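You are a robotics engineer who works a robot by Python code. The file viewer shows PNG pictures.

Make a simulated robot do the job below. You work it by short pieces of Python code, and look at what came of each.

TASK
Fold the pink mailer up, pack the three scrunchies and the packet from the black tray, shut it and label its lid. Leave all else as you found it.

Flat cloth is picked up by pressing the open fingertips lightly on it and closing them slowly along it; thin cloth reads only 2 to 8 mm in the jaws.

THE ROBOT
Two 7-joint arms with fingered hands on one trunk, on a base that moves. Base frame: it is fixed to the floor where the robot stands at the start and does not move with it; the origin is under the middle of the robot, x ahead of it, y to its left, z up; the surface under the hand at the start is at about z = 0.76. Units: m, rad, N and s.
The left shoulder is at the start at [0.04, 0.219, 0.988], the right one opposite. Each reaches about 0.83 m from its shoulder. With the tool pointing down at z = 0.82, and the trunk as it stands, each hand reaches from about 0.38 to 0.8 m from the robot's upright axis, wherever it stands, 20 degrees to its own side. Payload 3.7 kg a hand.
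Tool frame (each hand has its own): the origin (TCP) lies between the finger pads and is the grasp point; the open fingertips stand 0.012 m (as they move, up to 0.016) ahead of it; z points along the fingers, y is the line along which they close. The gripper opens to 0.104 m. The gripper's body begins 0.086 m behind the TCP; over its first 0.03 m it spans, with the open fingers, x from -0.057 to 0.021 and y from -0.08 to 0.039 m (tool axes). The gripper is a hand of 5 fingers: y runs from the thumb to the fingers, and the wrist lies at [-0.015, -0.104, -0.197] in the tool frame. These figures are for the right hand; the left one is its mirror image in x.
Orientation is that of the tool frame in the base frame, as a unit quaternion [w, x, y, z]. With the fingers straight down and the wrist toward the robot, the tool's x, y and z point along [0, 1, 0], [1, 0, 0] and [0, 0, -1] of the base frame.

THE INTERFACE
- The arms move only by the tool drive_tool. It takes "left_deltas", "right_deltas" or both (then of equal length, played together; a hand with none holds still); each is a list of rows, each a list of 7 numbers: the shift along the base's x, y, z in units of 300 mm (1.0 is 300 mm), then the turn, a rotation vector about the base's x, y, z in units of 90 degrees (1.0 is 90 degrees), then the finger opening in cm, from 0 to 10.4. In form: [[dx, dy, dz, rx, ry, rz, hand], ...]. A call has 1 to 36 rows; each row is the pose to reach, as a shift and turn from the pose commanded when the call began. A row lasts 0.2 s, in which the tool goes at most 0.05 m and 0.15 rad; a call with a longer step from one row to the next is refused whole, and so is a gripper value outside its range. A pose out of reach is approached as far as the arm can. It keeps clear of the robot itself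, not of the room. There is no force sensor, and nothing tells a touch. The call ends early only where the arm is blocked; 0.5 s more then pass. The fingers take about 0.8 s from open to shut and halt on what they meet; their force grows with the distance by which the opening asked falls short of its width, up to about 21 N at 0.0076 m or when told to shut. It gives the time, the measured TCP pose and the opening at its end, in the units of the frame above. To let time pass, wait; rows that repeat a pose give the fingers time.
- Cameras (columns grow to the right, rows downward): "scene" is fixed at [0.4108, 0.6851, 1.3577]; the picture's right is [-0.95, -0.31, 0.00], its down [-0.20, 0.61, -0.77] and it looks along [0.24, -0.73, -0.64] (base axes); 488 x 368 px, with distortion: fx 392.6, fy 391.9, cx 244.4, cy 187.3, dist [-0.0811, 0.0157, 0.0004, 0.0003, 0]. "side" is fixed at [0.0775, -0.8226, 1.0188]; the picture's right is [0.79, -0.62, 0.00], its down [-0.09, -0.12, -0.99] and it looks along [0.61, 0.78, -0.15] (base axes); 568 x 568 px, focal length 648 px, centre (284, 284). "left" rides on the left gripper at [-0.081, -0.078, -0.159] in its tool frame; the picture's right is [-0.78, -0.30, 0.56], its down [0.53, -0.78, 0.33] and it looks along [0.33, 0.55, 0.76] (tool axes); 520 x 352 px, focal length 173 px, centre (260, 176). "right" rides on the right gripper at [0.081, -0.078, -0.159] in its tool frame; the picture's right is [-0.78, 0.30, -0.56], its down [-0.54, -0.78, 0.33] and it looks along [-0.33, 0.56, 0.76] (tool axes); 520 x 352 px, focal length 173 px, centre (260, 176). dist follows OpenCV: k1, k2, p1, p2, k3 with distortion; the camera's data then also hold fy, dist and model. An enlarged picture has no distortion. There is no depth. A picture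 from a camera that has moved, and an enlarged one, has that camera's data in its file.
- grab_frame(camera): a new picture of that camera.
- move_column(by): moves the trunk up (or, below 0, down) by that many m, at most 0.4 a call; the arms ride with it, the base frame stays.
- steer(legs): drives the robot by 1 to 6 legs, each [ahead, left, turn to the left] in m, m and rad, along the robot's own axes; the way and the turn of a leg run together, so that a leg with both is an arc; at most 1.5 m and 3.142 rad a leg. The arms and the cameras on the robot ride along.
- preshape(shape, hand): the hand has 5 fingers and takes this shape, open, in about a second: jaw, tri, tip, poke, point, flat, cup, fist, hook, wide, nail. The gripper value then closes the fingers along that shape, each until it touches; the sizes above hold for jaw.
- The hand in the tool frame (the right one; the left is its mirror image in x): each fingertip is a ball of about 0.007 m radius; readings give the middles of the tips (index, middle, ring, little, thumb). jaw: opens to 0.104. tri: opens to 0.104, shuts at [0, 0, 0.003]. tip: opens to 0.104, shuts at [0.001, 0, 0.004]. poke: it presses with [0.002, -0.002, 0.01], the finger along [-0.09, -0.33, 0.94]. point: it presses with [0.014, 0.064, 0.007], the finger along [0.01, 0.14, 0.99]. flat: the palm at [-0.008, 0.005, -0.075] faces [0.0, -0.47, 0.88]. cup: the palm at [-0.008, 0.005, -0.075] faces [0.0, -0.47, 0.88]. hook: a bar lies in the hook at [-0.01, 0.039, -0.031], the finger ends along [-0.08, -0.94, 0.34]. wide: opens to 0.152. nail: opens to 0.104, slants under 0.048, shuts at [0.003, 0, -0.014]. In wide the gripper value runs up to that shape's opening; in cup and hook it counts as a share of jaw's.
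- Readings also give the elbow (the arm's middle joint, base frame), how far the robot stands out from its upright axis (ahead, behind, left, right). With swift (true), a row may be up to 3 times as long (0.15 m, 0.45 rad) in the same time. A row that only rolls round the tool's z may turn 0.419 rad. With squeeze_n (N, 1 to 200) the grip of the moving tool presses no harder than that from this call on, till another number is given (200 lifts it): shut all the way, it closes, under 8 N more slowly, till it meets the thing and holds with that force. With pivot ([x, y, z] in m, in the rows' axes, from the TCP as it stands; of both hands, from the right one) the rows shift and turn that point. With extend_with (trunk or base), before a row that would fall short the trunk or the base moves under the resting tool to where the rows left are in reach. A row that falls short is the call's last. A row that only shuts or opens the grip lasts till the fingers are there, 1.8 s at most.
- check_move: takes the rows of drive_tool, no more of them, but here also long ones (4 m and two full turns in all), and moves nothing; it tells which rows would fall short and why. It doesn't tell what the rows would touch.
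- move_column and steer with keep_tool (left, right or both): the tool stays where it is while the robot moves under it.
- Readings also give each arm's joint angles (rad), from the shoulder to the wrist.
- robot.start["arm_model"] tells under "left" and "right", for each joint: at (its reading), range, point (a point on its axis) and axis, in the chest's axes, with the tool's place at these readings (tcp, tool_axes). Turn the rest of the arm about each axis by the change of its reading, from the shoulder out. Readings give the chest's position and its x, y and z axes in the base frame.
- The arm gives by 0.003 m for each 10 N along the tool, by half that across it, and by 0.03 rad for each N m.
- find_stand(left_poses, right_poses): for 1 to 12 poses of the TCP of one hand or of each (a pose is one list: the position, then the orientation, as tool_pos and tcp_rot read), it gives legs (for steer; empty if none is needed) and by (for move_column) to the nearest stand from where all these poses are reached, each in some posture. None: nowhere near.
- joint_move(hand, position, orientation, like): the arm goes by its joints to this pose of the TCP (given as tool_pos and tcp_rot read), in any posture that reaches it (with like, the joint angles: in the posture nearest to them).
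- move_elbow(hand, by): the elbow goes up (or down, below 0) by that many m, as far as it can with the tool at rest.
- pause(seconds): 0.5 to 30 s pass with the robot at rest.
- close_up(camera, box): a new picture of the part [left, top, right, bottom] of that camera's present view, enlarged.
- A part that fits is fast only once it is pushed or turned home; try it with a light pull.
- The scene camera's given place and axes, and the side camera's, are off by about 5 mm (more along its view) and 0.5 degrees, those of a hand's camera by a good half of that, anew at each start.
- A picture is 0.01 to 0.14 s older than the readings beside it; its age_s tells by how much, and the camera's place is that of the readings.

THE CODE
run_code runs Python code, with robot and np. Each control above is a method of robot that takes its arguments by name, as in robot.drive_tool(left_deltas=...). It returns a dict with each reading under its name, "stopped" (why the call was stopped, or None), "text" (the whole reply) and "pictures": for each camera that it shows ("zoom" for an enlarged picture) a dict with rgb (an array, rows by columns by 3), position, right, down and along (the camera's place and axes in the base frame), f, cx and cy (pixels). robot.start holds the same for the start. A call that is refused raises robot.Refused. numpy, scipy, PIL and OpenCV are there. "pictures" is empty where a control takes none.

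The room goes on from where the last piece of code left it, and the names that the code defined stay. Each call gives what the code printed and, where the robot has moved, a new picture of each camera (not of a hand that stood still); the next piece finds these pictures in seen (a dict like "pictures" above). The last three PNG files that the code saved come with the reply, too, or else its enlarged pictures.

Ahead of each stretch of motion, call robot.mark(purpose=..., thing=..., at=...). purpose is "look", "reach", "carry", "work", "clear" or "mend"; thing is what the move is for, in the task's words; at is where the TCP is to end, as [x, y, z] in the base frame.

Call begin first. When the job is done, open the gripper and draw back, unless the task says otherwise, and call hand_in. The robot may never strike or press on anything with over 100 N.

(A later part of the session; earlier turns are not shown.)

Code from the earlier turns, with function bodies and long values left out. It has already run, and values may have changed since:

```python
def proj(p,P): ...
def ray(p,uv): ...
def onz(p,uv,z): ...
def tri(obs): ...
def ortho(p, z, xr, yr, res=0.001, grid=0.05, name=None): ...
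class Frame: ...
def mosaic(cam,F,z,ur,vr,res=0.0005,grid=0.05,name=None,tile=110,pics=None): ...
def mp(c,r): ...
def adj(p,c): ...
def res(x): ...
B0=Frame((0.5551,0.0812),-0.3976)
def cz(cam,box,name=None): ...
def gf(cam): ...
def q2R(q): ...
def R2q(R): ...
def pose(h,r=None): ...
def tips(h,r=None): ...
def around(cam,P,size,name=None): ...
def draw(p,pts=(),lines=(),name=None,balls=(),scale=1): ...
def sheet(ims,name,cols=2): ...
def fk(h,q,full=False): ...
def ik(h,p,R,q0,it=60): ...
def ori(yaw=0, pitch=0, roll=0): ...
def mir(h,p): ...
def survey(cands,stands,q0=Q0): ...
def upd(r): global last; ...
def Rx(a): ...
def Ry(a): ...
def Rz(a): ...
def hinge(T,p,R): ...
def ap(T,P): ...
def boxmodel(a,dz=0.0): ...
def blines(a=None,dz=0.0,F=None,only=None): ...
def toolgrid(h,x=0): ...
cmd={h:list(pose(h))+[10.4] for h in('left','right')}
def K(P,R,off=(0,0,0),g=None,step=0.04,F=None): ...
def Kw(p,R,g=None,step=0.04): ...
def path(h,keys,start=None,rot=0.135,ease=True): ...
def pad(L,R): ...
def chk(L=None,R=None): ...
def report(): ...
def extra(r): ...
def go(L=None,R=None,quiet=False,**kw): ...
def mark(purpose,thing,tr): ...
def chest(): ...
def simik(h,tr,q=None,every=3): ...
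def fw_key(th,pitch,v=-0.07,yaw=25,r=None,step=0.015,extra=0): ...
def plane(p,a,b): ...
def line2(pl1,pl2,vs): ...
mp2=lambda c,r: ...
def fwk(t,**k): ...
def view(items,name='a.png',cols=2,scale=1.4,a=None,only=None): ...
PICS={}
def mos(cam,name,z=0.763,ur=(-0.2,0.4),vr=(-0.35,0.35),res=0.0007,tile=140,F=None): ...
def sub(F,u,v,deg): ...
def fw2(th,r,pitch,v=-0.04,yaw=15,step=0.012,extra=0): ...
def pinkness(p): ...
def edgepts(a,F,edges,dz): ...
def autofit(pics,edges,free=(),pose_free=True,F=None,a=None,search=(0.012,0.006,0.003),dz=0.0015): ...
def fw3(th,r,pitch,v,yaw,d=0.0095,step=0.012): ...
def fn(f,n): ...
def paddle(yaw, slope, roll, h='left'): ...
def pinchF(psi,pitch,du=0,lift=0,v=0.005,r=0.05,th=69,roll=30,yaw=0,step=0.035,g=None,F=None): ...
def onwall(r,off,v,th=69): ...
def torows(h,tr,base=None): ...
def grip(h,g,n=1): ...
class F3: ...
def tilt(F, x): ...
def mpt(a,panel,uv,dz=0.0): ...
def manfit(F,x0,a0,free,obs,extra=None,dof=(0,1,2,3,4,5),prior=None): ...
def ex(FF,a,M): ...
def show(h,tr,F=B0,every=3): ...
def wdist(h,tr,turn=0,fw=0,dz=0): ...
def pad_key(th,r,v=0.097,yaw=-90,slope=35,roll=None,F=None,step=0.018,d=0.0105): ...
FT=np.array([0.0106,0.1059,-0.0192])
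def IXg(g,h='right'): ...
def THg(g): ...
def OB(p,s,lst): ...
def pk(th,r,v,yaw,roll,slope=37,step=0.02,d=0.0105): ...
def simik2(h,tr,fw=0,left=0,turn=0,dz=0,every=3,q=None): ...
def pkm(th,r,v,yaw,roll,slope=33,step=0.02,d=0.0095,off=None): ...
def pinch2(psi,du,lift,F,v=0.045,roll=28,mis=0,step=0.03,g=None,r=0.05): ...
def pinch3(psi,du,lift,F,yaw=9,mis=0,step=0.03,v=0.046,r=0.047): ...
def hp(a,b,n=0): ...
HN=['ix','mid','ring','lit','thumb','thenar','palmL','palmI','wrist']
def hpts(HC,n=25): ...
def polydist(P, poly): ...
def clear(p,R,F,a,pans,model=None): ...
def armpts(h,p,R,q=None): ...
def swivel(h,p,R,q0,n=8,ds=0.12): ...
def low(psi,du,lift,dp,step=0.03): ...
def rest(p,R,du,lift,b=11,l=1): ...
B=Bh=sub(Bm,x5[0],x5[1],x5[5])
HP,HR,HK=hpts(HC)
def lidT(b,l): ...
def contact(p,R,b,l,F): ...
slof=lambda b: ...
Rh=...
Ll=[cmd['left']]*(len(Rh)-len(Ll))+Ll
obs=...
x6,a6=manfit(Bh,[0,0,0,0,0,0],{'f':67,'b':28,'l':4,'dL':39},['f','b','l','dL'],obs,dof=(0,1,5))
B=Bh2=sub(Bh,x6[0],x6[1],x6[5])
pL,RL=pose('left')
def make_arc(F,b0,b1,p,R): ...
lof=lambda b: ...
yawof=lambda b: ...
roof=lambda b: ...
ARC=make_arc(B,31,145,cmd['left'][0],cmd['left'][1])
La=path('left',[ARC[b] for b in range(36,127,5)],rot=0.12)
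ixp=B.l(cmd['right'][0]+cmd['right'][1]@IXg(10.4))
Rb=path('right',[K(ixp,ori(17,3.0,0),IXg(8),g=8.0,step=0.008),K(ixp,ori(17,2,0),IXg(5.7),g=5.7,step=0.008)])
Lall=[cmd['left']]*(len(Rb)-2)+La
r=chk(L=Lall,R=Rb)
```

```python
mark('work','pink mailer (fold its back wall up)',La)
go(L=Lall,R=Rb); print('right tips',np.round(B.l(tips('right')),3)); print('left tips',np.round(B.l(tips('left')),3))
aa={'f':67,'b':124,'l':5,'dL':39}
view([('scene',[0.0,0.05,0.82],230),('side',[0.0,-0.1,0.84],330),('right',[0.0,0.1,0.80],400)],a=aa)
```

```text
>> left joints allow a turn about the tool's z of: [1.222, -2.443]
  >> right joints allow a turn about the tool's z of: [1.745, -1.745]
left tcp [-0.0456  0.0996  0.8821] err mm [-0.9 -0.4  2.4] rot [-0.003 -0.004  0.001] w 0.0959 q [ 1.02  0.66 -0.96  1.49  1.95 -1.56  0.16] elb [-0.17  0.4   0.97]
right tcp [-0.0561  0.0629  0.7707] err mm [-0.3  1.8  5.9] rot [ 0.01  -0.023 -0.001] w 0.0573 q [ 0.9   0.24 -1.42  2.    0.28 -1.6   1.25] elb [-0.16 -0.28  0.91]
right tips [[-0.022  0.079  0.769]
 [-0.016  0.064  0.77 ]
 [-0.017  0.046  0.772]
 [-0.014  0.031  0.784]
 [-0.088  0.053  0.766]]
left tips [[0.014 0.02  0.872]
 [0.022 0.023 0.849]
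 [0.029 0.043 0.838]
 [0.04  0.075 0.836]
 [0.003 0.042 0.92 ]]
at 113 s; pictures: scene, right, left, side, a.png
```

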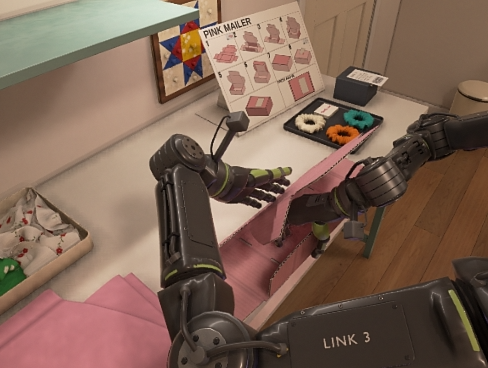

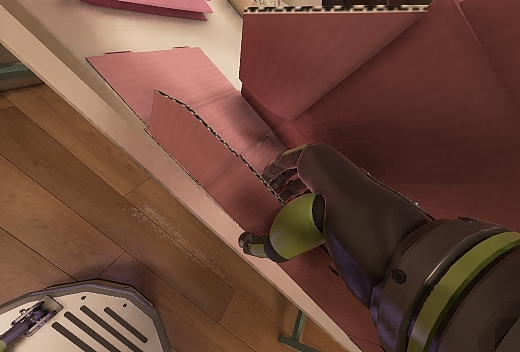

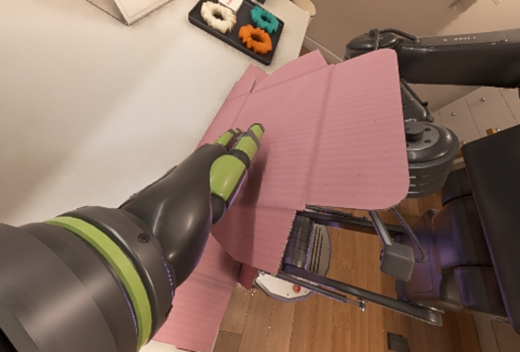

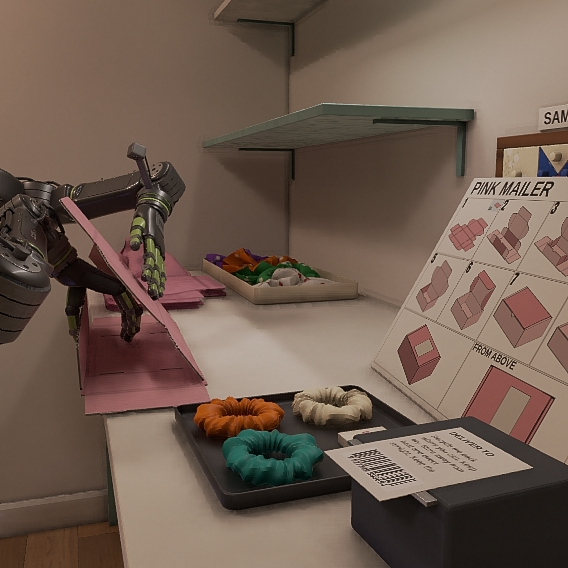

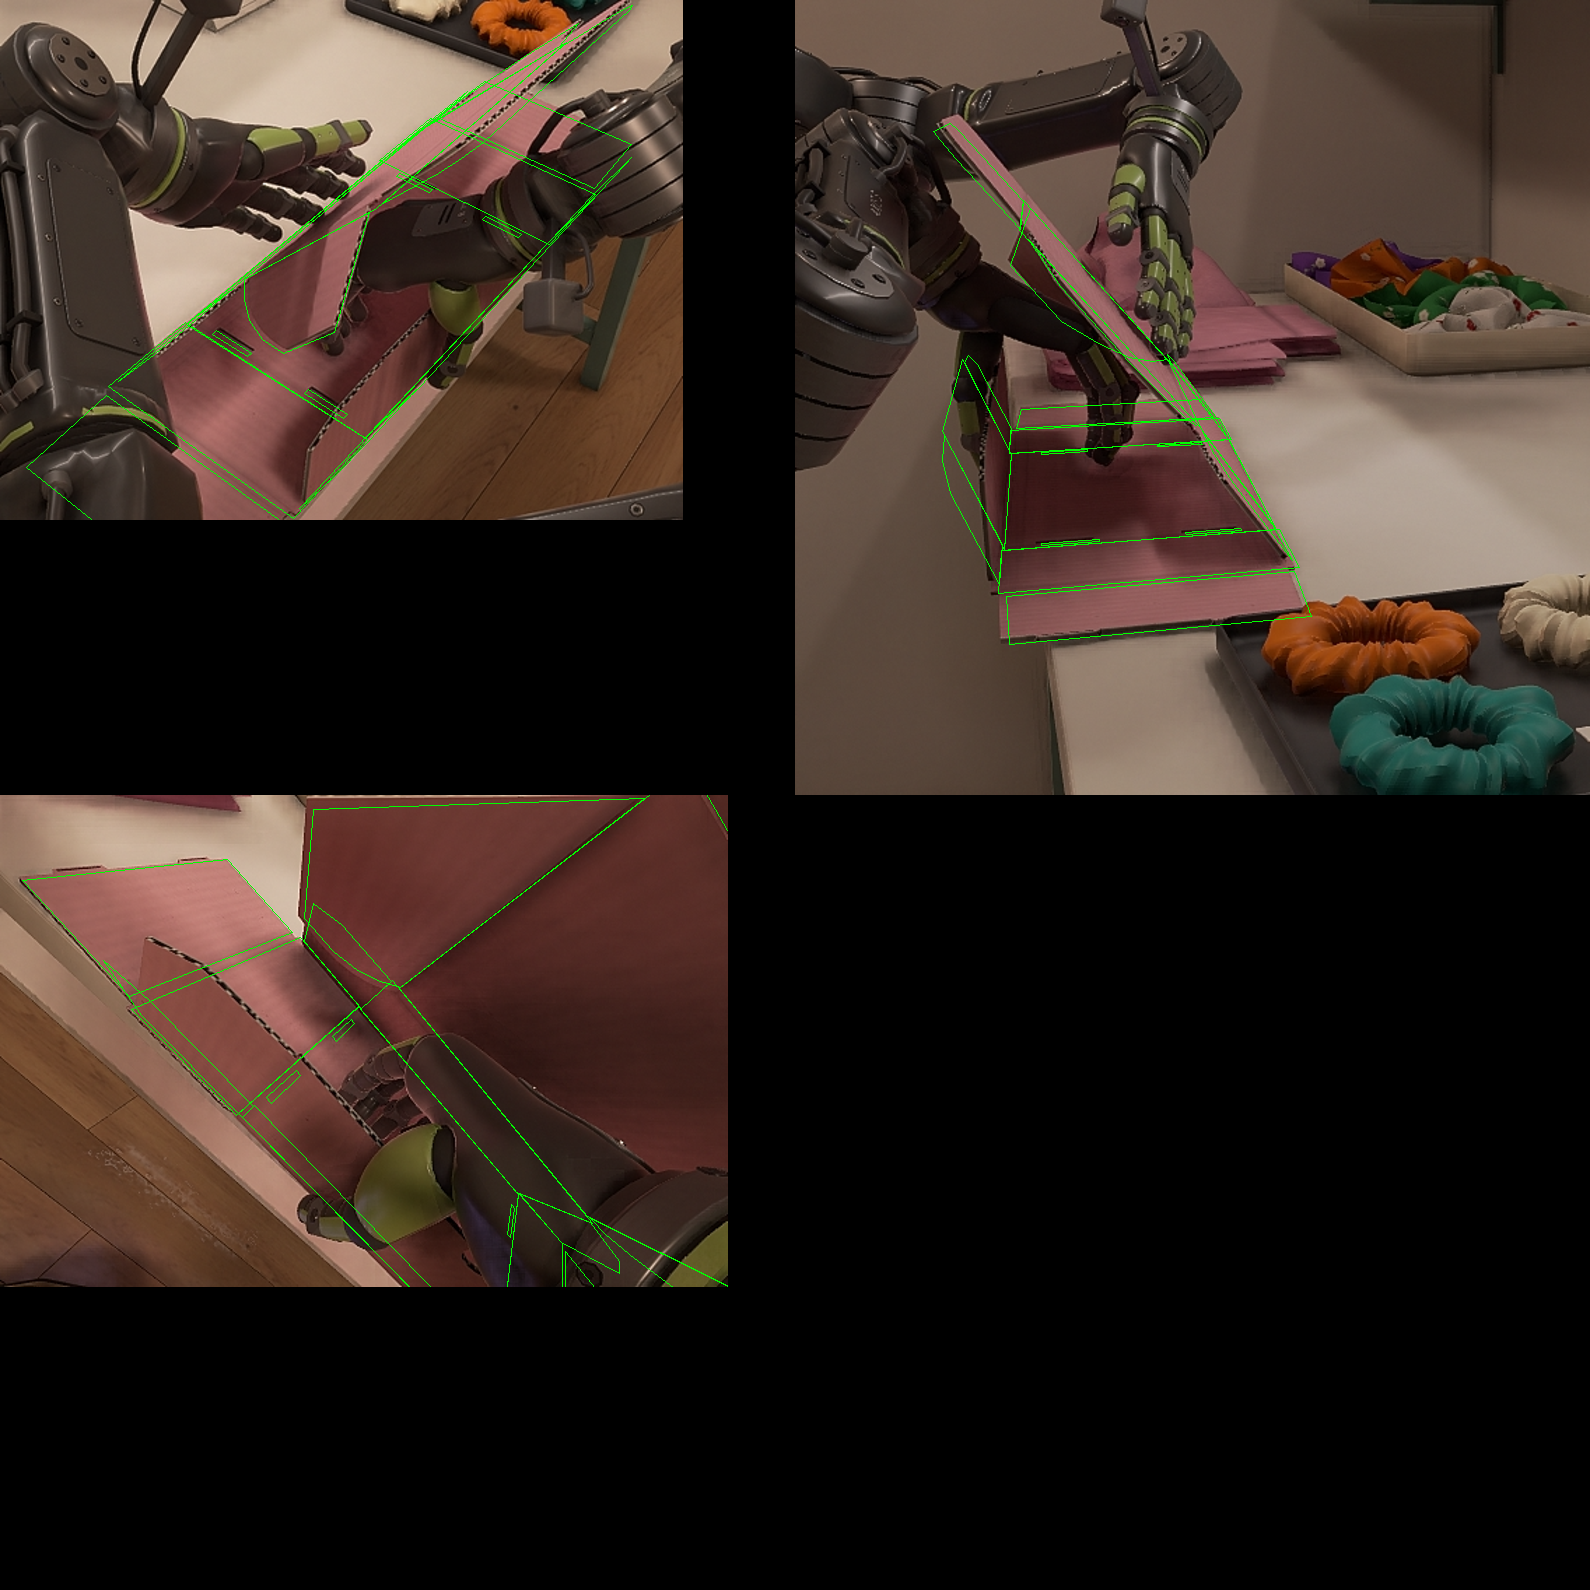

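```python
Lb=path('left',[dict(ARC[b],step=0.008) for b in (131,136,141)],rot=0.08)
mark('work','pink mailer (crease its back wall)',Lb)
go(L=Lb); print('right tips',np.round(B.l(tips('right')),3)); print('left tips',np.round(B.l(tips('left')),3))
aa={'f':85,'b':137,'l':-6,'dL':39}
view([('scene',[0.0,0.05,0.82],230),('side',[0.0,-0.1,0.84],280)],a=aa,only=['floor','b','l','t','ebL','ebR','efR','dL'])
```

```text
>> left joints allow a turn about the tool's z of: [1.396, -2.793]
left tcp [-0.0624  0.1012  0.8602] err mm [ 0.8 -2.   4.4] rot [-0.014 -0.018  0.007] w 0.0959 q [ 0.97  0.72 -0.96  1.64  1.86 -1.48  0.09] elb [-0.19  0.42  0.96]
right tcp [-0.0564  0.063   0.7705] err mm [-0.5  1.9  5.7] rot [ 0.013 -0.024 -0.   ] w 0.0573 q [ 0.9   0.24 -1.42  2.    0.28 -1.6   1.25] elb [-0.16 -0.27  0.91]
right tips [[-0.023  0.079  0.769]
 [-0.017  0.064  0.77 ]
 [-0.019  0.046  0.772]
 [-0.014  0.031  0.784]
 [-0.089  0.053  0.766]]
left tips [[-0.006  0.019  0.859]
 [ 0.011  0.019  0.84 ]
 [ 0.02   0.039  0.829]
 [ 0.027  0.072  0.827]
 [-0.023  0.042  0.904]]
at 114 s; pictures: scene, left, side, a.png
```

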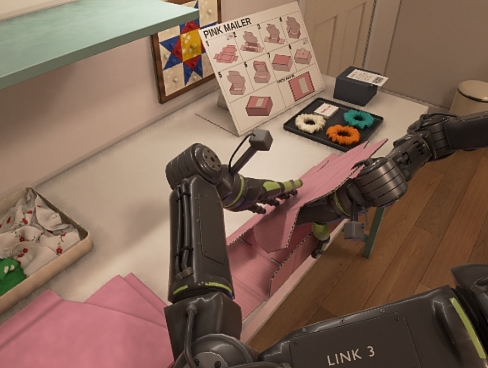

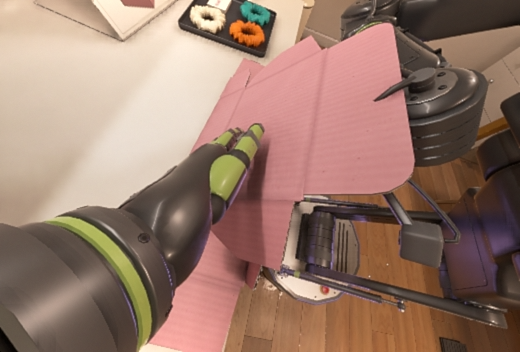

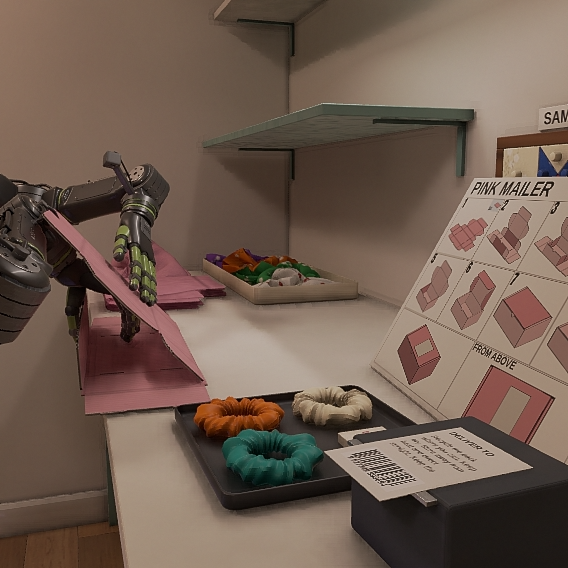

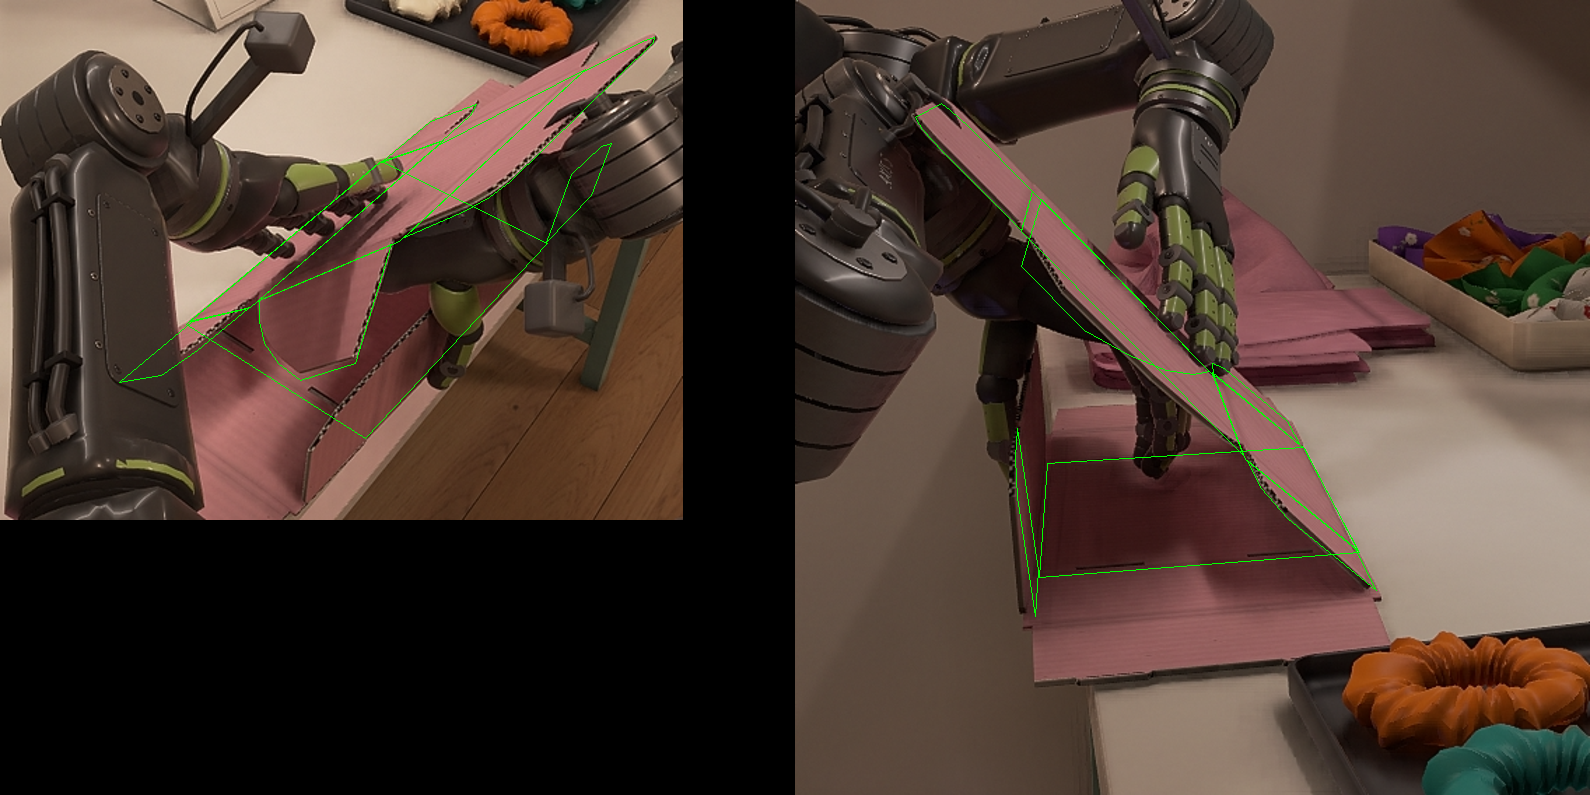

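```python
def near(p,R,F,a,pan,model=None):
    P_,R_,K_,N_=model or (HP,HR,HK,HN)
    T,poly=boxmodel(a)[pan]; W=F.l(P_@R.T+p); d,C=polydist(W,poly); g=d-R_-0.0015; i=g.argmin()
    n=(W[i]-C[i])/max(d[i],1e-9); return g[i],C[i],n,i,T
def rollsim(F,p,R,af,Rf,ts,pan,model=None,slide=lambda t:np.zeros(3)):
    # af(t): angles, Rf(t): hand orientation in F; no-slip contact with panel pan
    out={}
    g,C,n,i,T=near(p,R,F,af(ts[0]),pan,model); p=p-F.R@n*g
    g,C,n,i,T=near(p,R,F,af(ts[0]),pan,model); cl=T[:3,:3].T@(C-T[:3,3]); ch=R.T@(F.w(C)-p); out[ts[0]]=(p,R,cl,i)
    for t in ts[1:]:
        a=af(t); R=F.R@Rf(t); T=boxmodel(a)[pan][0]; p=F.w(ap(T,cl+slide(t)))-R@ch
        for k in range(2):
            g,C,n,i,T=near(p,R,F,a,pan,model); p=p-F.R@n*g
        g,C,n,i,T=near(p,R,F,a,pan,model); cl=T[:3,:3].T@(C-T[:3,3]); ch=R.T@(F.w(C)-p); out[t]=(p,R,cl,i)
    return out
def earback(b,s0=0.056,r0=0.034):
    af=lambda t:{'b':b,'l':0,'dL':39,'f':85,'ebL':t}
    Rf=lambda t:paddle(np.interp(t,[0,30,90,135],[-80,-79,-66,-54]),np.interp(t,[0,90,135],[30,33,35]),np.interp(t,[0,60,135],[62,80,90]))
    T=boxmodel(af(0))['ebL'][0]; k=K(ap(T,[0.076+r0,0.1165+s0,-0.022]),Rf(0),FT)
    E=rollsim(B,k['p'],k['R'],af,Rf,list(range(0,136)),'ebL')
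    for t in range(0,136,15):
        p,R,cl,i=E[t]; print(t,HN[HK[i]],np.round(cl-[0.076,0.1165,0],3),clear(p,R,B,af(t),['b','dL','oL','efL']),wdist('left',[[p,R,0]]),np.round(B.l(p+R@FT),3))
    return E
E=earback(67)
```

```text
0 ring [0.02  0.072 0.   ] {'b': (48.4, 'mid'), 'dL': (53.2, 'ix'), 'oL': (9.9, 'ring'), 'efL': (144.4, 'lit'), 'table': (3.4, 'lit')} [0.59] [0.105 0.172 0.786]
15 ring [0.019 0.068 0.   ] {'b': (42.8, 'mid'), 'dL': (41.0, 'ix'), 'oL': (11.0, 'ring'), 'efL': (129.4, 'lit'), 'table': (10.7, 'lit')} [0.569] [0.087 0.169 0.794]
30 ix [0.06 0.05 0.  ] {'b': (40.0, 'mid'), 'dL': (31.4, 'thumb'), 'oL': (15.9, 'ring'), 'efL': (121.2, 'lit'), 'table': (15.2, 'lit')} [0.554] [0.076 0.164 0.8  ]
45 ix [ 0.061  0.047 -0.   ] {'b': (36.9, 'mid'), 'dL': (24.6, 'thumb'), 'oL': (17.0, 'lit'), 'efL': (113.3, 'lit'), 'table': (18.7, 'lit')} [0.53] [0.069 0.157 0.804]
60 ix [ 0.061  0.045 -0.   ] {'b': (33.3, 'mid'), 'dL': (21.5, 'thumb'), 'oL': (18.5, 'lit'), 'efL': (108.0, 'lit'), 'table': (21.5, 'lit')} [0.508] [0.064 0.148 0.807]
75 ix [ 0.061  0.043 -0.   ] {'b': (30.0, 'mid'), 'dL': (21.7, 'thumb'), 'oL': (20.6, 'lit'), 'efL': (103.0, 'lit'), 'table': (23.6, 'lit')} [0.487] [0.06  0.138 0.809]
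90 ix [ 0.062  0.041 -0.   ] {'b': (26.7, 'mid'), 'dL': (24.0, 'thumb'), 'oL': (21.5, 'lit'), 'efL': (100.6, 'lit'), 'table': (24.5, 'lit')} [0.47] [0.059 0.127 0.809]
105 mid [ 0.037  0.032 -0.   ] {'b': (24.0, 'mid'), 'dL': (26.6, 'ix'), 'oL': (21.6, 'lit'), 'efL': (95.8, 'palmL'), 'table': (24.6, 'lit')} [0.452] [0.06  0.117 0.809]
120 mid [ 0.037  0.03  -0.   ] {'b': (21.4, 'mid'), 'dL': (26.9, 'ix'), 'oL': (21.1, 'lit'), 'efL': (89.8, 'palmL'), 'table': (24.1, 'lit')} [0.436] [0.062 0.11  0.808]
135 mid [0.037 0.028 0.   ] {'b': (17.1, 'mid'), 'dL': (26.3, 'ix'), 'oL': (19.9, 'lit'), 'efL': (85.2, 'palmL'), 'table': (22.9, 'lit')} [0.423] [0.066 0.103 0.806]
at 114 s; pictures: none, as the robot has not moved
```

```python
Lr=path('left',[dict(ARC[b],step=0.03) for b in (130,118,106,94,82,72)]+[K([0.147,0.075,0.838],paddle(-82,31,54),FT,step=0.035),K([0.138,0.135,0.812],paddle(-79,30,59),FT,step=0.035),K([0.116,0.172,0.793],paddle(-79,30,62),FT,step=0.03)],rot=0.14)
for p,R,g in Lr[5:]: print(np.round(B.l(p+R@FT),3),clear(p,R,B,{'b':67,'l':0,'dL':39},['b','l','ebL','dL']),wdist('left',[[p,R,0]]))
r=chk(L=Lr)
if 'every row is in reach' in r['text']:
    mark('work','pink mailer (hold the back crease)',cmd['left'][0]); upd(robot.pause(seconds=4)); report()
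    mark('reach','pink mailer (back left ear)',Lr); go(L=Lr)
    aa={'f':85,'b':68,'l':0,'dL':39}
    view([('scene',[0.05,0.05,0.84],230),('side',[0.06,-0.1,0.88],330),('right',[0.05,0.1,0.80],400)],a=aa)
```

```text
[0.09  0.026 0.86 ] {'b': (16.2, 'ring'), 'l': (11.2, 'palmL'), 'ebL': (29.9, 'lit'), 'dL': (-17.4, 'palmL'), 'table': (75.9, 'lit')} [0.568]
[0.105 0.028 0.858] {'b': (8.4, 'ring'), 'l': (0.5, 'palmI'), 'ebL': (25.3, 'lit'), 'dL': (-17.1, 'palmI'), 'table': (75.4, 'lit')} [0.578]
[0.118 0.031 0.855] {'b': (4.5, 'ring'), 'l': (-13.5, 'palmI'), 'ebL': (21.0, 'lit'), 'dL': (-17.4, 'thenar'), 'table': (73.3, 'lit')} [0.585]
[0.133 0.033 0.85 ] {'b': (-0.8, 'lit'), 'l': (-15.8, 'thenar'), 'ebL': (18.4, 'lit'), 'dL': (-17.2, 'thenar'), 'table': (70.4, 'lit')} [0.591]
[0.144 0.04  0.846] {'b': (0.3, 'lit'), 'l': (-5.5, 'lit'), 'ebL': (16.1, 'lit'), 'dL': (-4.3, 'lit'), 'table': (68.3, 'ring')} [0.593]
[0.147 0.078 0.837] {'b': (1.3, 'lit'), 'l': (5.8, 'lit'), 'ebL': (0.4, 'lit'), 'dL': (5.9, 'lit'), 'table': (57.7, 'lit')} [0.592]
[0.143 0.11  0.824] {'b': (20.4, 'ring'), 'l': (23.5, 'ring'), 'ebL': (2.6, 'lit'), 'dL': (24.0, 'ring'), 'table': (43.2, 'lit')} [0.594]
[0.137 0.138 0.81 ] {'b': (33.2, 'mid'), 'l': (37.6, 'mid'), 'ebL': (2.8, 'lit'), 'dL': (37.9, 'mid'), 'table': (28.7, 'lit')} [0.596]
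[0.124 0.161 0.799] {'b': (44.3, 'mid'), 'l': (53.2, 'ix'), 'ebL': (7.5, 'lit'), 'dL': (49.3, 'ix'), 'table': (16.4, 'lit')} [0.596]
[0.116 0.172 0.793] {'b': (51.2, 'mid'), 'l': (60.4, 'ix'), 'ebL': (7.2, 'ring'), 'dL': (54.2, 'ix'), 'table': (10.2, 'lit')} [0.594]
15 rows; every row is in reach
left fingertips at the last pose, as now bent (base frame): [[0.677, 0.195, 0.817], [0.671, 0.196, 0.793], [0.662, 0.216, 0.782], [0.656, 0.249, 0.777], [0.696, 0.219, 0.861]]
left tcp [-0.0613  0.1014  0.8595] err mm [ 2.  -1.8  3.7] rot [-0.021 -0.023  0.008] w 0.0959 q [ 0.96  0.72 -0.96  1.64  1.86 -1.47  0.09] elb [-0.19  0.41  0.97]
right tcp [-0.0566  0.063   0.7704] err mm [-0.8  1.9  5.6] rot [ 0.013 -0.024 -0.   ] w 0.0577 q [ 0.9   0.24 -1.42  2.    0.27 -1.6   1.25] elb [-0.16 -0.27  0.91]
  >> left joints allow a turn about the tool's z of: [0.873, -0.524]
left tcp [0.0513 0.2116 0.8715] err mm [-1.8 -2.1  1. ] rot [-0.005 -0.002 -0.001] w 0.0959 q [ 1.    0.62 -0.91  0.66  2.3  -1.77  0.39] elb [-0.17  0.39  0.97]
right tcp [-0.0562  0.0628  0.7707] err mm [-0.4  1.8  5.9] rot [ 0.01  -0.023 -0.001] w 0.0573 q [ 0.9   0.24 -1.42  2.    0.28 -1.6   1.25] elb [-0.16 -0.28  0.91]
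at 122 s; pictures: scene, left, side, a.png
```

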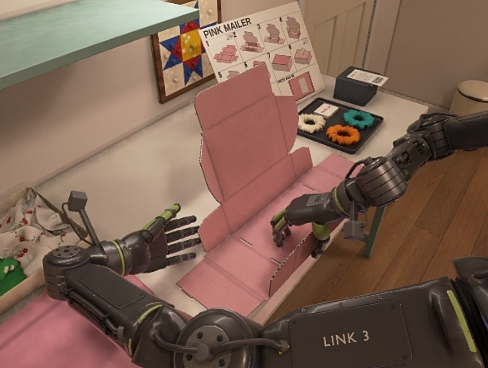

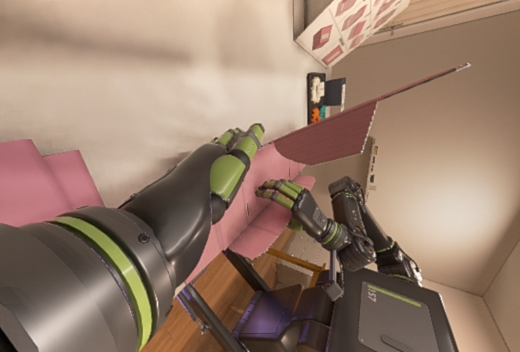

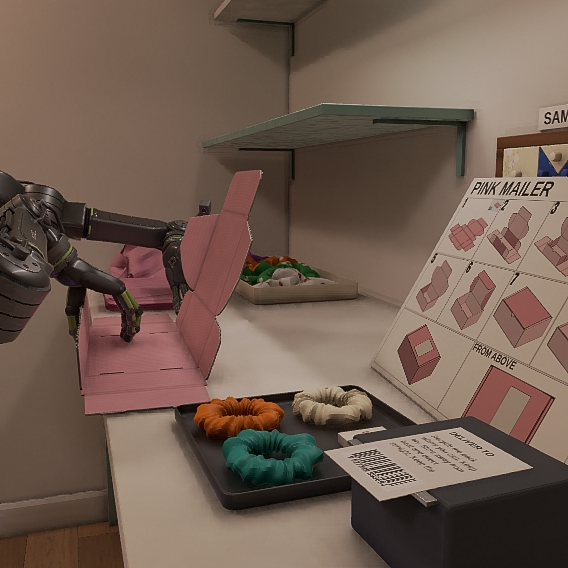

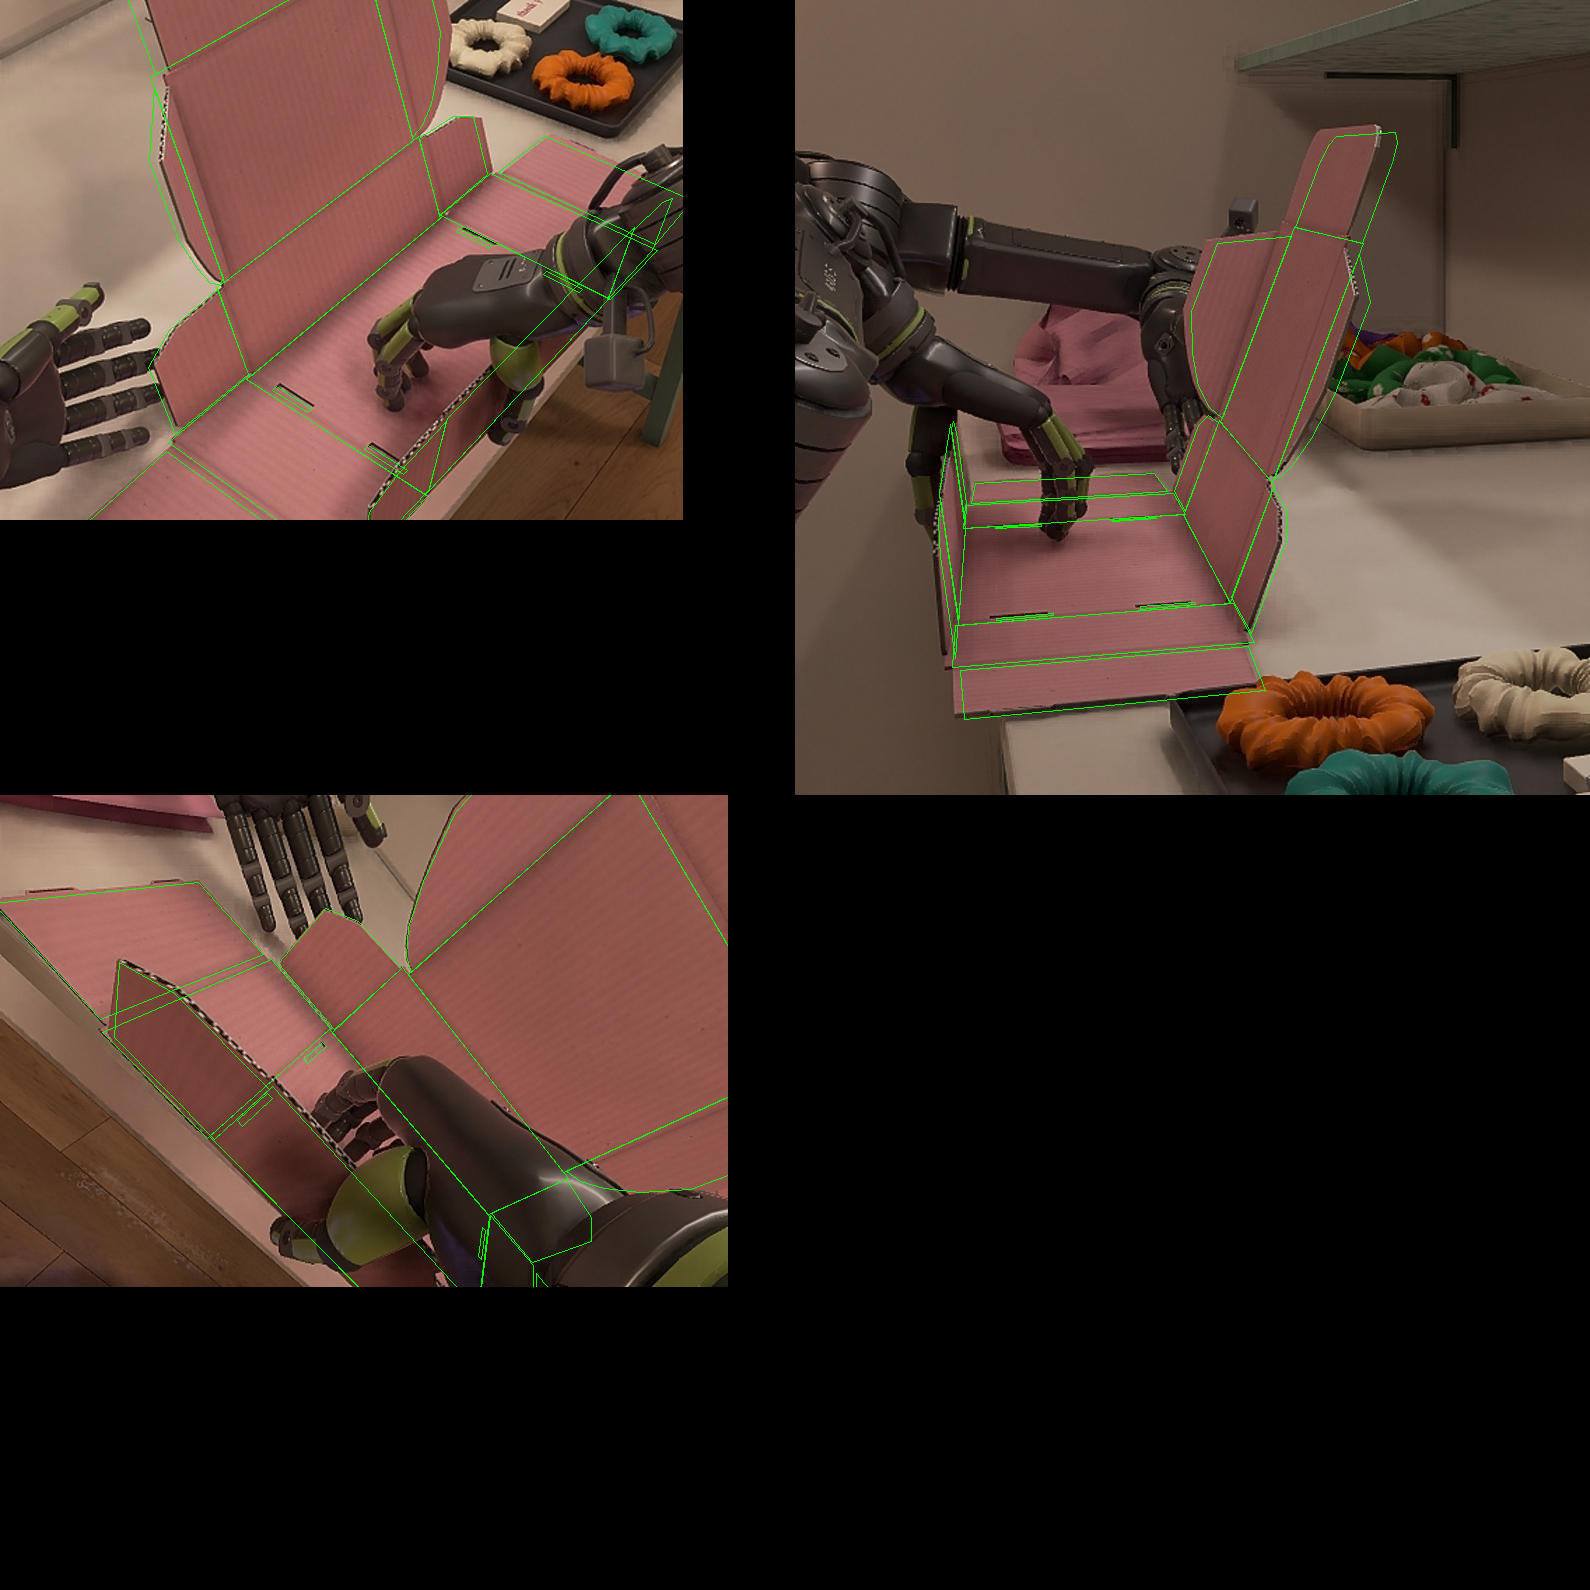

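```python
obs=OB(PICS[0],1.4,[((155,372),'ebL',(0.1332,0.1887)),((178,427),'ebL',(0.079,0.1887)),((481,118),'ebR',(0.1332,-0.1887)),((294,396),'floor',(0.040,0.1133)),((478,235),'floor',(0.040,-0.1133)),((549,136),'iR',(0.0707,-0.2735))])+\
OB(PICS[1],1.4,[((158,713),'iR',(-0.0707,-0.2735)),((225,615),'floor',(-0.040,-0.1133)),((368,604),'floor',(0.040,-0.1133)),((486,539),'ebR',(0.1332,-0.1887)),((585,126),'t',(0.369,-0.085))])+\
OB(PICS[2],1.4,[((200,86),'iL',(0.0707,0.2735)),((325,113),'ebL',(0.1332,0.1887)),((121,166),'efL',(-0.1332,0.1887))])
x7,a7=manfit(B,[0,0,0,0,0,0],{'f':85,'b':68,'l':0,'dL':39},['f','b','l'],obs,dof=(0,1,5))
B=sub(B,x7[0],x7[1],x7[5]); print('in B0',B0.l(B.w([0,0,0])),np.degrees(B.th-B0.th)); ANG=dict(a7)
bb=float(a7['b']); ff=float(a7['f'])
af=lambda t:{'b':bb,'l':1,'dL':39,'f':ff,'ebL':t}
Rf=lambda t:paddle(np.interp(t,[0,30,90,135],[-79,-79,-66,-54]),np.interp(t,[0,90,135],[30,33,35]),np.interp(t,[0,60,135],[62,78,88]))
T=boxmodel(af(0))['ebL'][0]; k=K(ap(T,[0.076+0.037,0.1165+0.056,-0.022]),Rf(0),FT)
E=rollsim(B,k['p'],k['R'],af,Rf,list(range(0,136)),'ebL',slide=lambda t:np.array([-0.00004,0.00025,0])*(25<t<90))
for t in range(0,136,15):
    p,R,cl,i=E[t]; print(t,HN[HK[i]],np.round(cl-[0.076,0.1165,0],3),clear(p,R,B,af(t),['b','dL','oL','efL']),wdist('left',[[p,R,0]]),np.round(B.l(p+R@FT),3))
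print(np.round(B.l(tips('right')),3))
# front ear
af2=lambda t:{'b':bb,'l':1,'dL':39,'f':ff,'ebL':67,'efL':t}
Rf2=lambda t:paddle(np.interp(t,[0,40,110],[-66,-70,-86]),np.interp(t,[0,110],[30,32]),np.interp(t,[0,110],[92,90]))
T=boxmodel(af2(0))['efL'][0]; k=K(ap(T,[-0.076-0.034,0.1165+0.057,-0.016]),Rf2(0),FT)
E2=rollsim(B,k['p'],k['R'],af2,Rf2,list(range(0,112)),'efL',slide=lambda t:np.array([0,0.00012,0])*(25<t<90))
for t in range(0,112,10):
    p,R,cl,i=E2[t]; print(t,HN[HK[i]],np.round(cl-[-0.076,0.1165,0],3),clear(p,R,B,af2(t),['f','ebL','oL']),wdist('left',[[p,R,0]]),np.round(B.l(p+R@FT),3))
```

```text
x [-0.0011 -0.0009  0.      0.      0.     -0.4169] {'f': 85.2, 'b': 71.5, 'l': -2.2} res mm [-1.3 -3.1 -0.7  4.3 -0.2 -0.4 -0.4  2.2 -0.1  3.1 -0.   1.3  1.9  3.3  1.1  1.5  0.8  1.6 -2.2  0.5 -0.2  0.6  0.6  1.9  0.7  1.1  0.2  0.6]
in B0 [-0.0572 -0.0231  0.    ] 0.2077925833718308
0 ring [0.023 0.072 0.   ] {'b': (49.0, 'mid'), 'dL': (54.2, 'ix'), 'oL': (13.2, 'ring'), 'efL': (144.1, 'lit'), 'table': (8.0, 'lit')} [0.586] [0.105 0.172 0.791]
15 ring [ 0.022  0.068 -0.   ] {'b': (42.8, 'mid'), 'dL': (40.7, 'ix'), 'oL': (14.1, 'ring'), 'efL': (128.7, 'lit'), 'table': (13.9, 'lit')} [0.566] [0.087 0.169 0.797]
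30 mid [ 0.038  0.049 -0.   ] {'b': (40.4, 'mid'), 'dL': (31.1, 'thumb'), 'oL': (19.0, 'ring'), 'efL': (116.9, 'lit'), 'table': (18.4, 'lit')} [0.55] [0.073 0.164 0.803]
45 ix [ 0.063  0.051 -0.   ] {'b': (41.6, 'mid'), 'dL': (24.9, 'thumb'), 'oL': (20.4, 'lit'), 'efL': (105.3, 'lit'), 'table': (21.7, 'lit')} [0.524] [0.061 0.159 0.806]
60 ix [ 0.063  0.053 -0.   ] {'b': (42.2, 'mid'), 'dL': (23.1, 'thumb'), 'oL': (21.6, 'lit'), 'efL': (95.2, 'lit'), 'table': (24.6, 'lit')} [0.499] [0.052 0.151 0.809]
75 ix [0.062 0.054 0.   ] {'b': (43.0, 'mid'), 'dL': (26.2, 'thumb'), 'oL': (24.1, 'lit'), 'efL': (85.6, 'lit'), 'table': (27.1, 'lit')} [0.474] [0.043 0.14  0.812]
90 ix [ 0.062  0.056 -0.   ] {'b': (43.5, 'mid'), 'dL': (32.2, 'thumb'), 'oL': (25.5, 'lit'), 'efL': (79.5, 'lit'), 'table': (28.5, 'lit')} [0.451] [0.038 0.127 0.813]
105 ix [ 0.062  0.054 -0.   ] {'b': (40.7, 'mid'), 'dL': (36.5, 'thumb'), 'oL': (25.5, 'lit'), 'efL': (76.3, 'palmL'), 'table': (28.5, 'lit')} [0.432] [0.04  0.113 0.813]
120 mid [0.037 0.047 0.   ] {'b': (36.3, 'mid'), 'dL': (38.0, 'ix'), 'oL': (24.5, 'lit'), 'efL': (71.9, 'palmL'), 'table': (27.5, 'lit')} [0.417] [0.044 0.101 0.811]
135 mid [0.037 0.045 0.   ] {'b': (29.3, 'mid'), 'dL': (37.2, 'ix'), 'oL': (22.8, 'lit'), 'efL': (69.7, 'palmL'), 'table': (25.8, 'lit')} [0.406] [0.051 0.091 0.809]
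[[-0.022  0.08   0.77 ]
 [-0.016  0.064  0.77 ]
 [-0.018  0.047  0.772]
 [-0.013  0.032  0.784]
 [-0.088  0.053  0.766]]
0 ix [-0.059  0.056  0.   ] {'f': (47.0, 'ix'), 'ebL': (99.4, 'mid'), 'oL': (17.8, 'ring'), 'table': (6.5, 'lit')} [0.374] [-0.091  0.174  0.794]
10 ix [-0.059  0.054 -0.   ] {'f': (45.5, 'ix'), 'ebL': (90.3, 'mid'), 'oL': (12.7, 'ring'), 'table': (7.5, 'lit')} [0.384] [-0.081  0.173  0.795]
20 ix [-0.059  0.053  0.   ] {'f': (44.0, 'ix'), 'ebL': (81.3, 'mid'), 'oL': (11.1, 'ring'), 'table': (8.5, 'lit')} [0.392] [-0.072  0.171  0.796]
30 ix [-0.059  0.052  0.   ] {'f': (43.1, 'ix'), 'ebL': (72.4, 'mid'), 'oL': (11.9, 'ring'), 'table': (9.4, 'lit')} [0.4] [-0.064  0.168  0.797]
40 ix [-0.059  0.051 -0.   ] {'f': (42.8, 'ix'), 'ebL': (63.8, 'mid'), 'oL': (12.7, 'ring'), 'table': (10.3, 'lit')} [0.407] [-0.056  0.164  0.798]
50 ix [-0.059  0.051  0.   ] {'f': (42.3, 'mid'), 'ebL': (55.7, 'mid'), 'oL': (12.0, 'lit'), 'table': (11.1, 'lit')} [0.419] [-0.049  0.158  0.798]
60 ix [-0.059  0.051  0.   ] {'f': (41.7, 'mid'), 'ebL': (48.6, 'mid'), 'oL': (10.0, 'lit'), 'table': (11.9, 'lit')} [0.429] [-0.042  0.152  0.799]
70 ix [-0.059  0.051 -0.   ] {'f': (41.1, 'mid'), 'ebL': (43.3, 'mid'), 'oL': (9.5, 'lit'), 'table': (12.5, 'lit')} [0.438] [-0.037  0.145  0.799]
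80 ix [-0.059  0.051 -0.   ] {'f': (40.6, 'mid'), 'ebL': (40.4, 'mid'), 'oL': (10.0, 'lit'), 'table': (13.0, 'lit')} [0.446] [-0.033  0.137  0.8  ]
90 ix [-0.059  0.051 -0.   ] {'f': (39.9, 'mid'), 'ebL': (38.0, 'ring'), 'oL': (10.3, 'lit'), 'table': (13.3, 'lit')} [0.452] [-0.031  0.128  0.8  ]
100 ix [-0.059  0.05  -0.   ] {'f': (38.2, 'mid'), 'ebL': (37.2, 'ring'), 'oL': (10.5, 'lit'), 'table': (13.5, 'lit')} [0.457] [-0.031  0.119  0.8  ]
110 ix [-0.059  0.048 -0.   ] {'f': (36.0, 'ring'), 'ebL': (37.8, 'ring'), 'oL': (10.5, 'lit'), 'table': (13.5, 'lit')} [0.461] [-0.033  0.111  0.8  ]
at 122 s; pictures: none, as the robot has not moved
```

```python
KE=lambda E,t,step=0.013: Kw(E[t][0],E[t][1],step=step)
L1=path('left',[KE(E,t) for t in range(0,136,15)],rot=0.12)
L2=path('left',[KE(E,t,0.025) for t in (115,95,75)]+[K([0.030,0.180,0.812],paddle(-68,31,86),FT,step=0.035),K([-0.030,0.213,0.806],paddle(-66,30,90),FT,step=0.04),K([-0.085,0.213,0.80],paddle(-66,30,92),FT,step=0.035),K([-0.104,0.190,0.797],paddle(-66,30,92),FT,step=0.025),K([-0.101,0.176,0.795],paddle(-66,30,92),FT,step=0.02)],start=L1[-1])
for p,R,g in L2: print(np.round(B.l(p+R@FT),3),clear(p,R,B,af(67),['ebL','efL','dL']))
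Rp=[[cmd['right'][0]-np.array([0,0,0.002]),cmd['right'][1],cmd['right'][2]]]
r=chk(L=L1+L2)
if 'every row is in reach' in r['text']:
    mark('work','pink mailer (fold its back left ear in)',L1); go(L=L1,R=Rp)
    view([('scene',[0.05,0.1,0.80],140),('right',[0.05,0.1,0.80],260)],a=af(132),only=['floor','b','ebL','slotL1','slotL-1','iL','iR'])
```

```text
[0.045 0.1   0.811] {'ebL': (-7.8, 'ring'), 'efL': (71.7, 'palmL'), 'dL': (37.7, 'ix'), 'table': (27.4, 'lit')}
[0.039 0.117 0.813] {'ebL': (-9.1, 'mid'), 'efL': (78.0, 'palmL'), 'dL': (35.3, 'thumb'), 'table': (28.8, 'lit')}
[0.045 0.136 0.812] {'ebL': (-9.4, 'mid'), 'efL': (86.2, 'lit'), 'dL': (24.9, 'thumb'), 'table': (27.5, 'lit')}
[0.036 0.163 0.813] {'ebL': (10.2, 'ix'), 'efL': (82.2, 'lit'), 'dL': (45.4, 'thumb'), 'table': (26.6, 'lit')}
[0.018 0.194 0.81 ] {'ebL': (39.9, 'ix'), 'efL': (79.7, 'lit'), 'dL': (77.3, 'ix'), 'table': (23.2, 'lit')}
[-0.023  0.211  0.807] {'ebL': (68.8, 'mid'), 'efL': (51.9, 'mid'), 'dL': (119.0, 'ix'), 'table': (18.9, 'lit')}
[-0.061  0.216  0.802] {'ebL': (95.3, 'mid'), 'efL': (23.9, 'mid'), 'dL': (154.8, 'ix'), 'table': (14.6, 'lit')}
[-0.092  0.209  0.799] {'ebL': (114.8, 'mid'), 'efL': (12.9, 'ix'), 'dL': (180.7, 'ix'), 'table': (11.3, 'lit')}
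[-0.104  0.188  0.797] {'ebL': (116.4, 'mid'), 'efL': (13.1, 'ix'), 'dL': (187.2, 'ix'), 'table': (8.8, 'lit')}
[-0.101  0.176  0.795] {'ebL': (110.0, 'mid'), 'efL': (10.1, 'ix'), 'dL': (182.9, 'ix'), 'table': (7.1, 'lit')}
24 rows; every row is in reach
left fingertips at the last pose, as now bent (base frame): [[0.466, 0.281, 0.822], [0.467, 0.283, 0.796], [0.467, 0.302, 0.782], [0.468, 0.334, 0.775], [0.466, 0.306, 0.869]]
  >> left joints allow a turn about the tool's z of: [2.269, -2.269]
  >> right joints allow a turn about the tool's z of: [1.745, -3.316]
left tcp [-0.0399  0.1008  0.8686] err mm [-0.9 -1.4  0.5] rot [-0.006 -0.006  0.001] w 0.0959 q [ 0.7   1.   -0.9   1.83  2.   -0.91  0.8 ] elb [-0.27  0.47  0.97]
right tcp [-0.0553  0.0634  0.7706] err mm [-0.1  1.9  7.8] rot [ 0.013 -0.026 -0.001] w 0.0577 q [ 0.9   0.24 -1.42  2.    0.28 -1.59  1.25] elb [-0.16 -0.28  0.91]
at 126 s; pictures: scene, left, side, a.png
```

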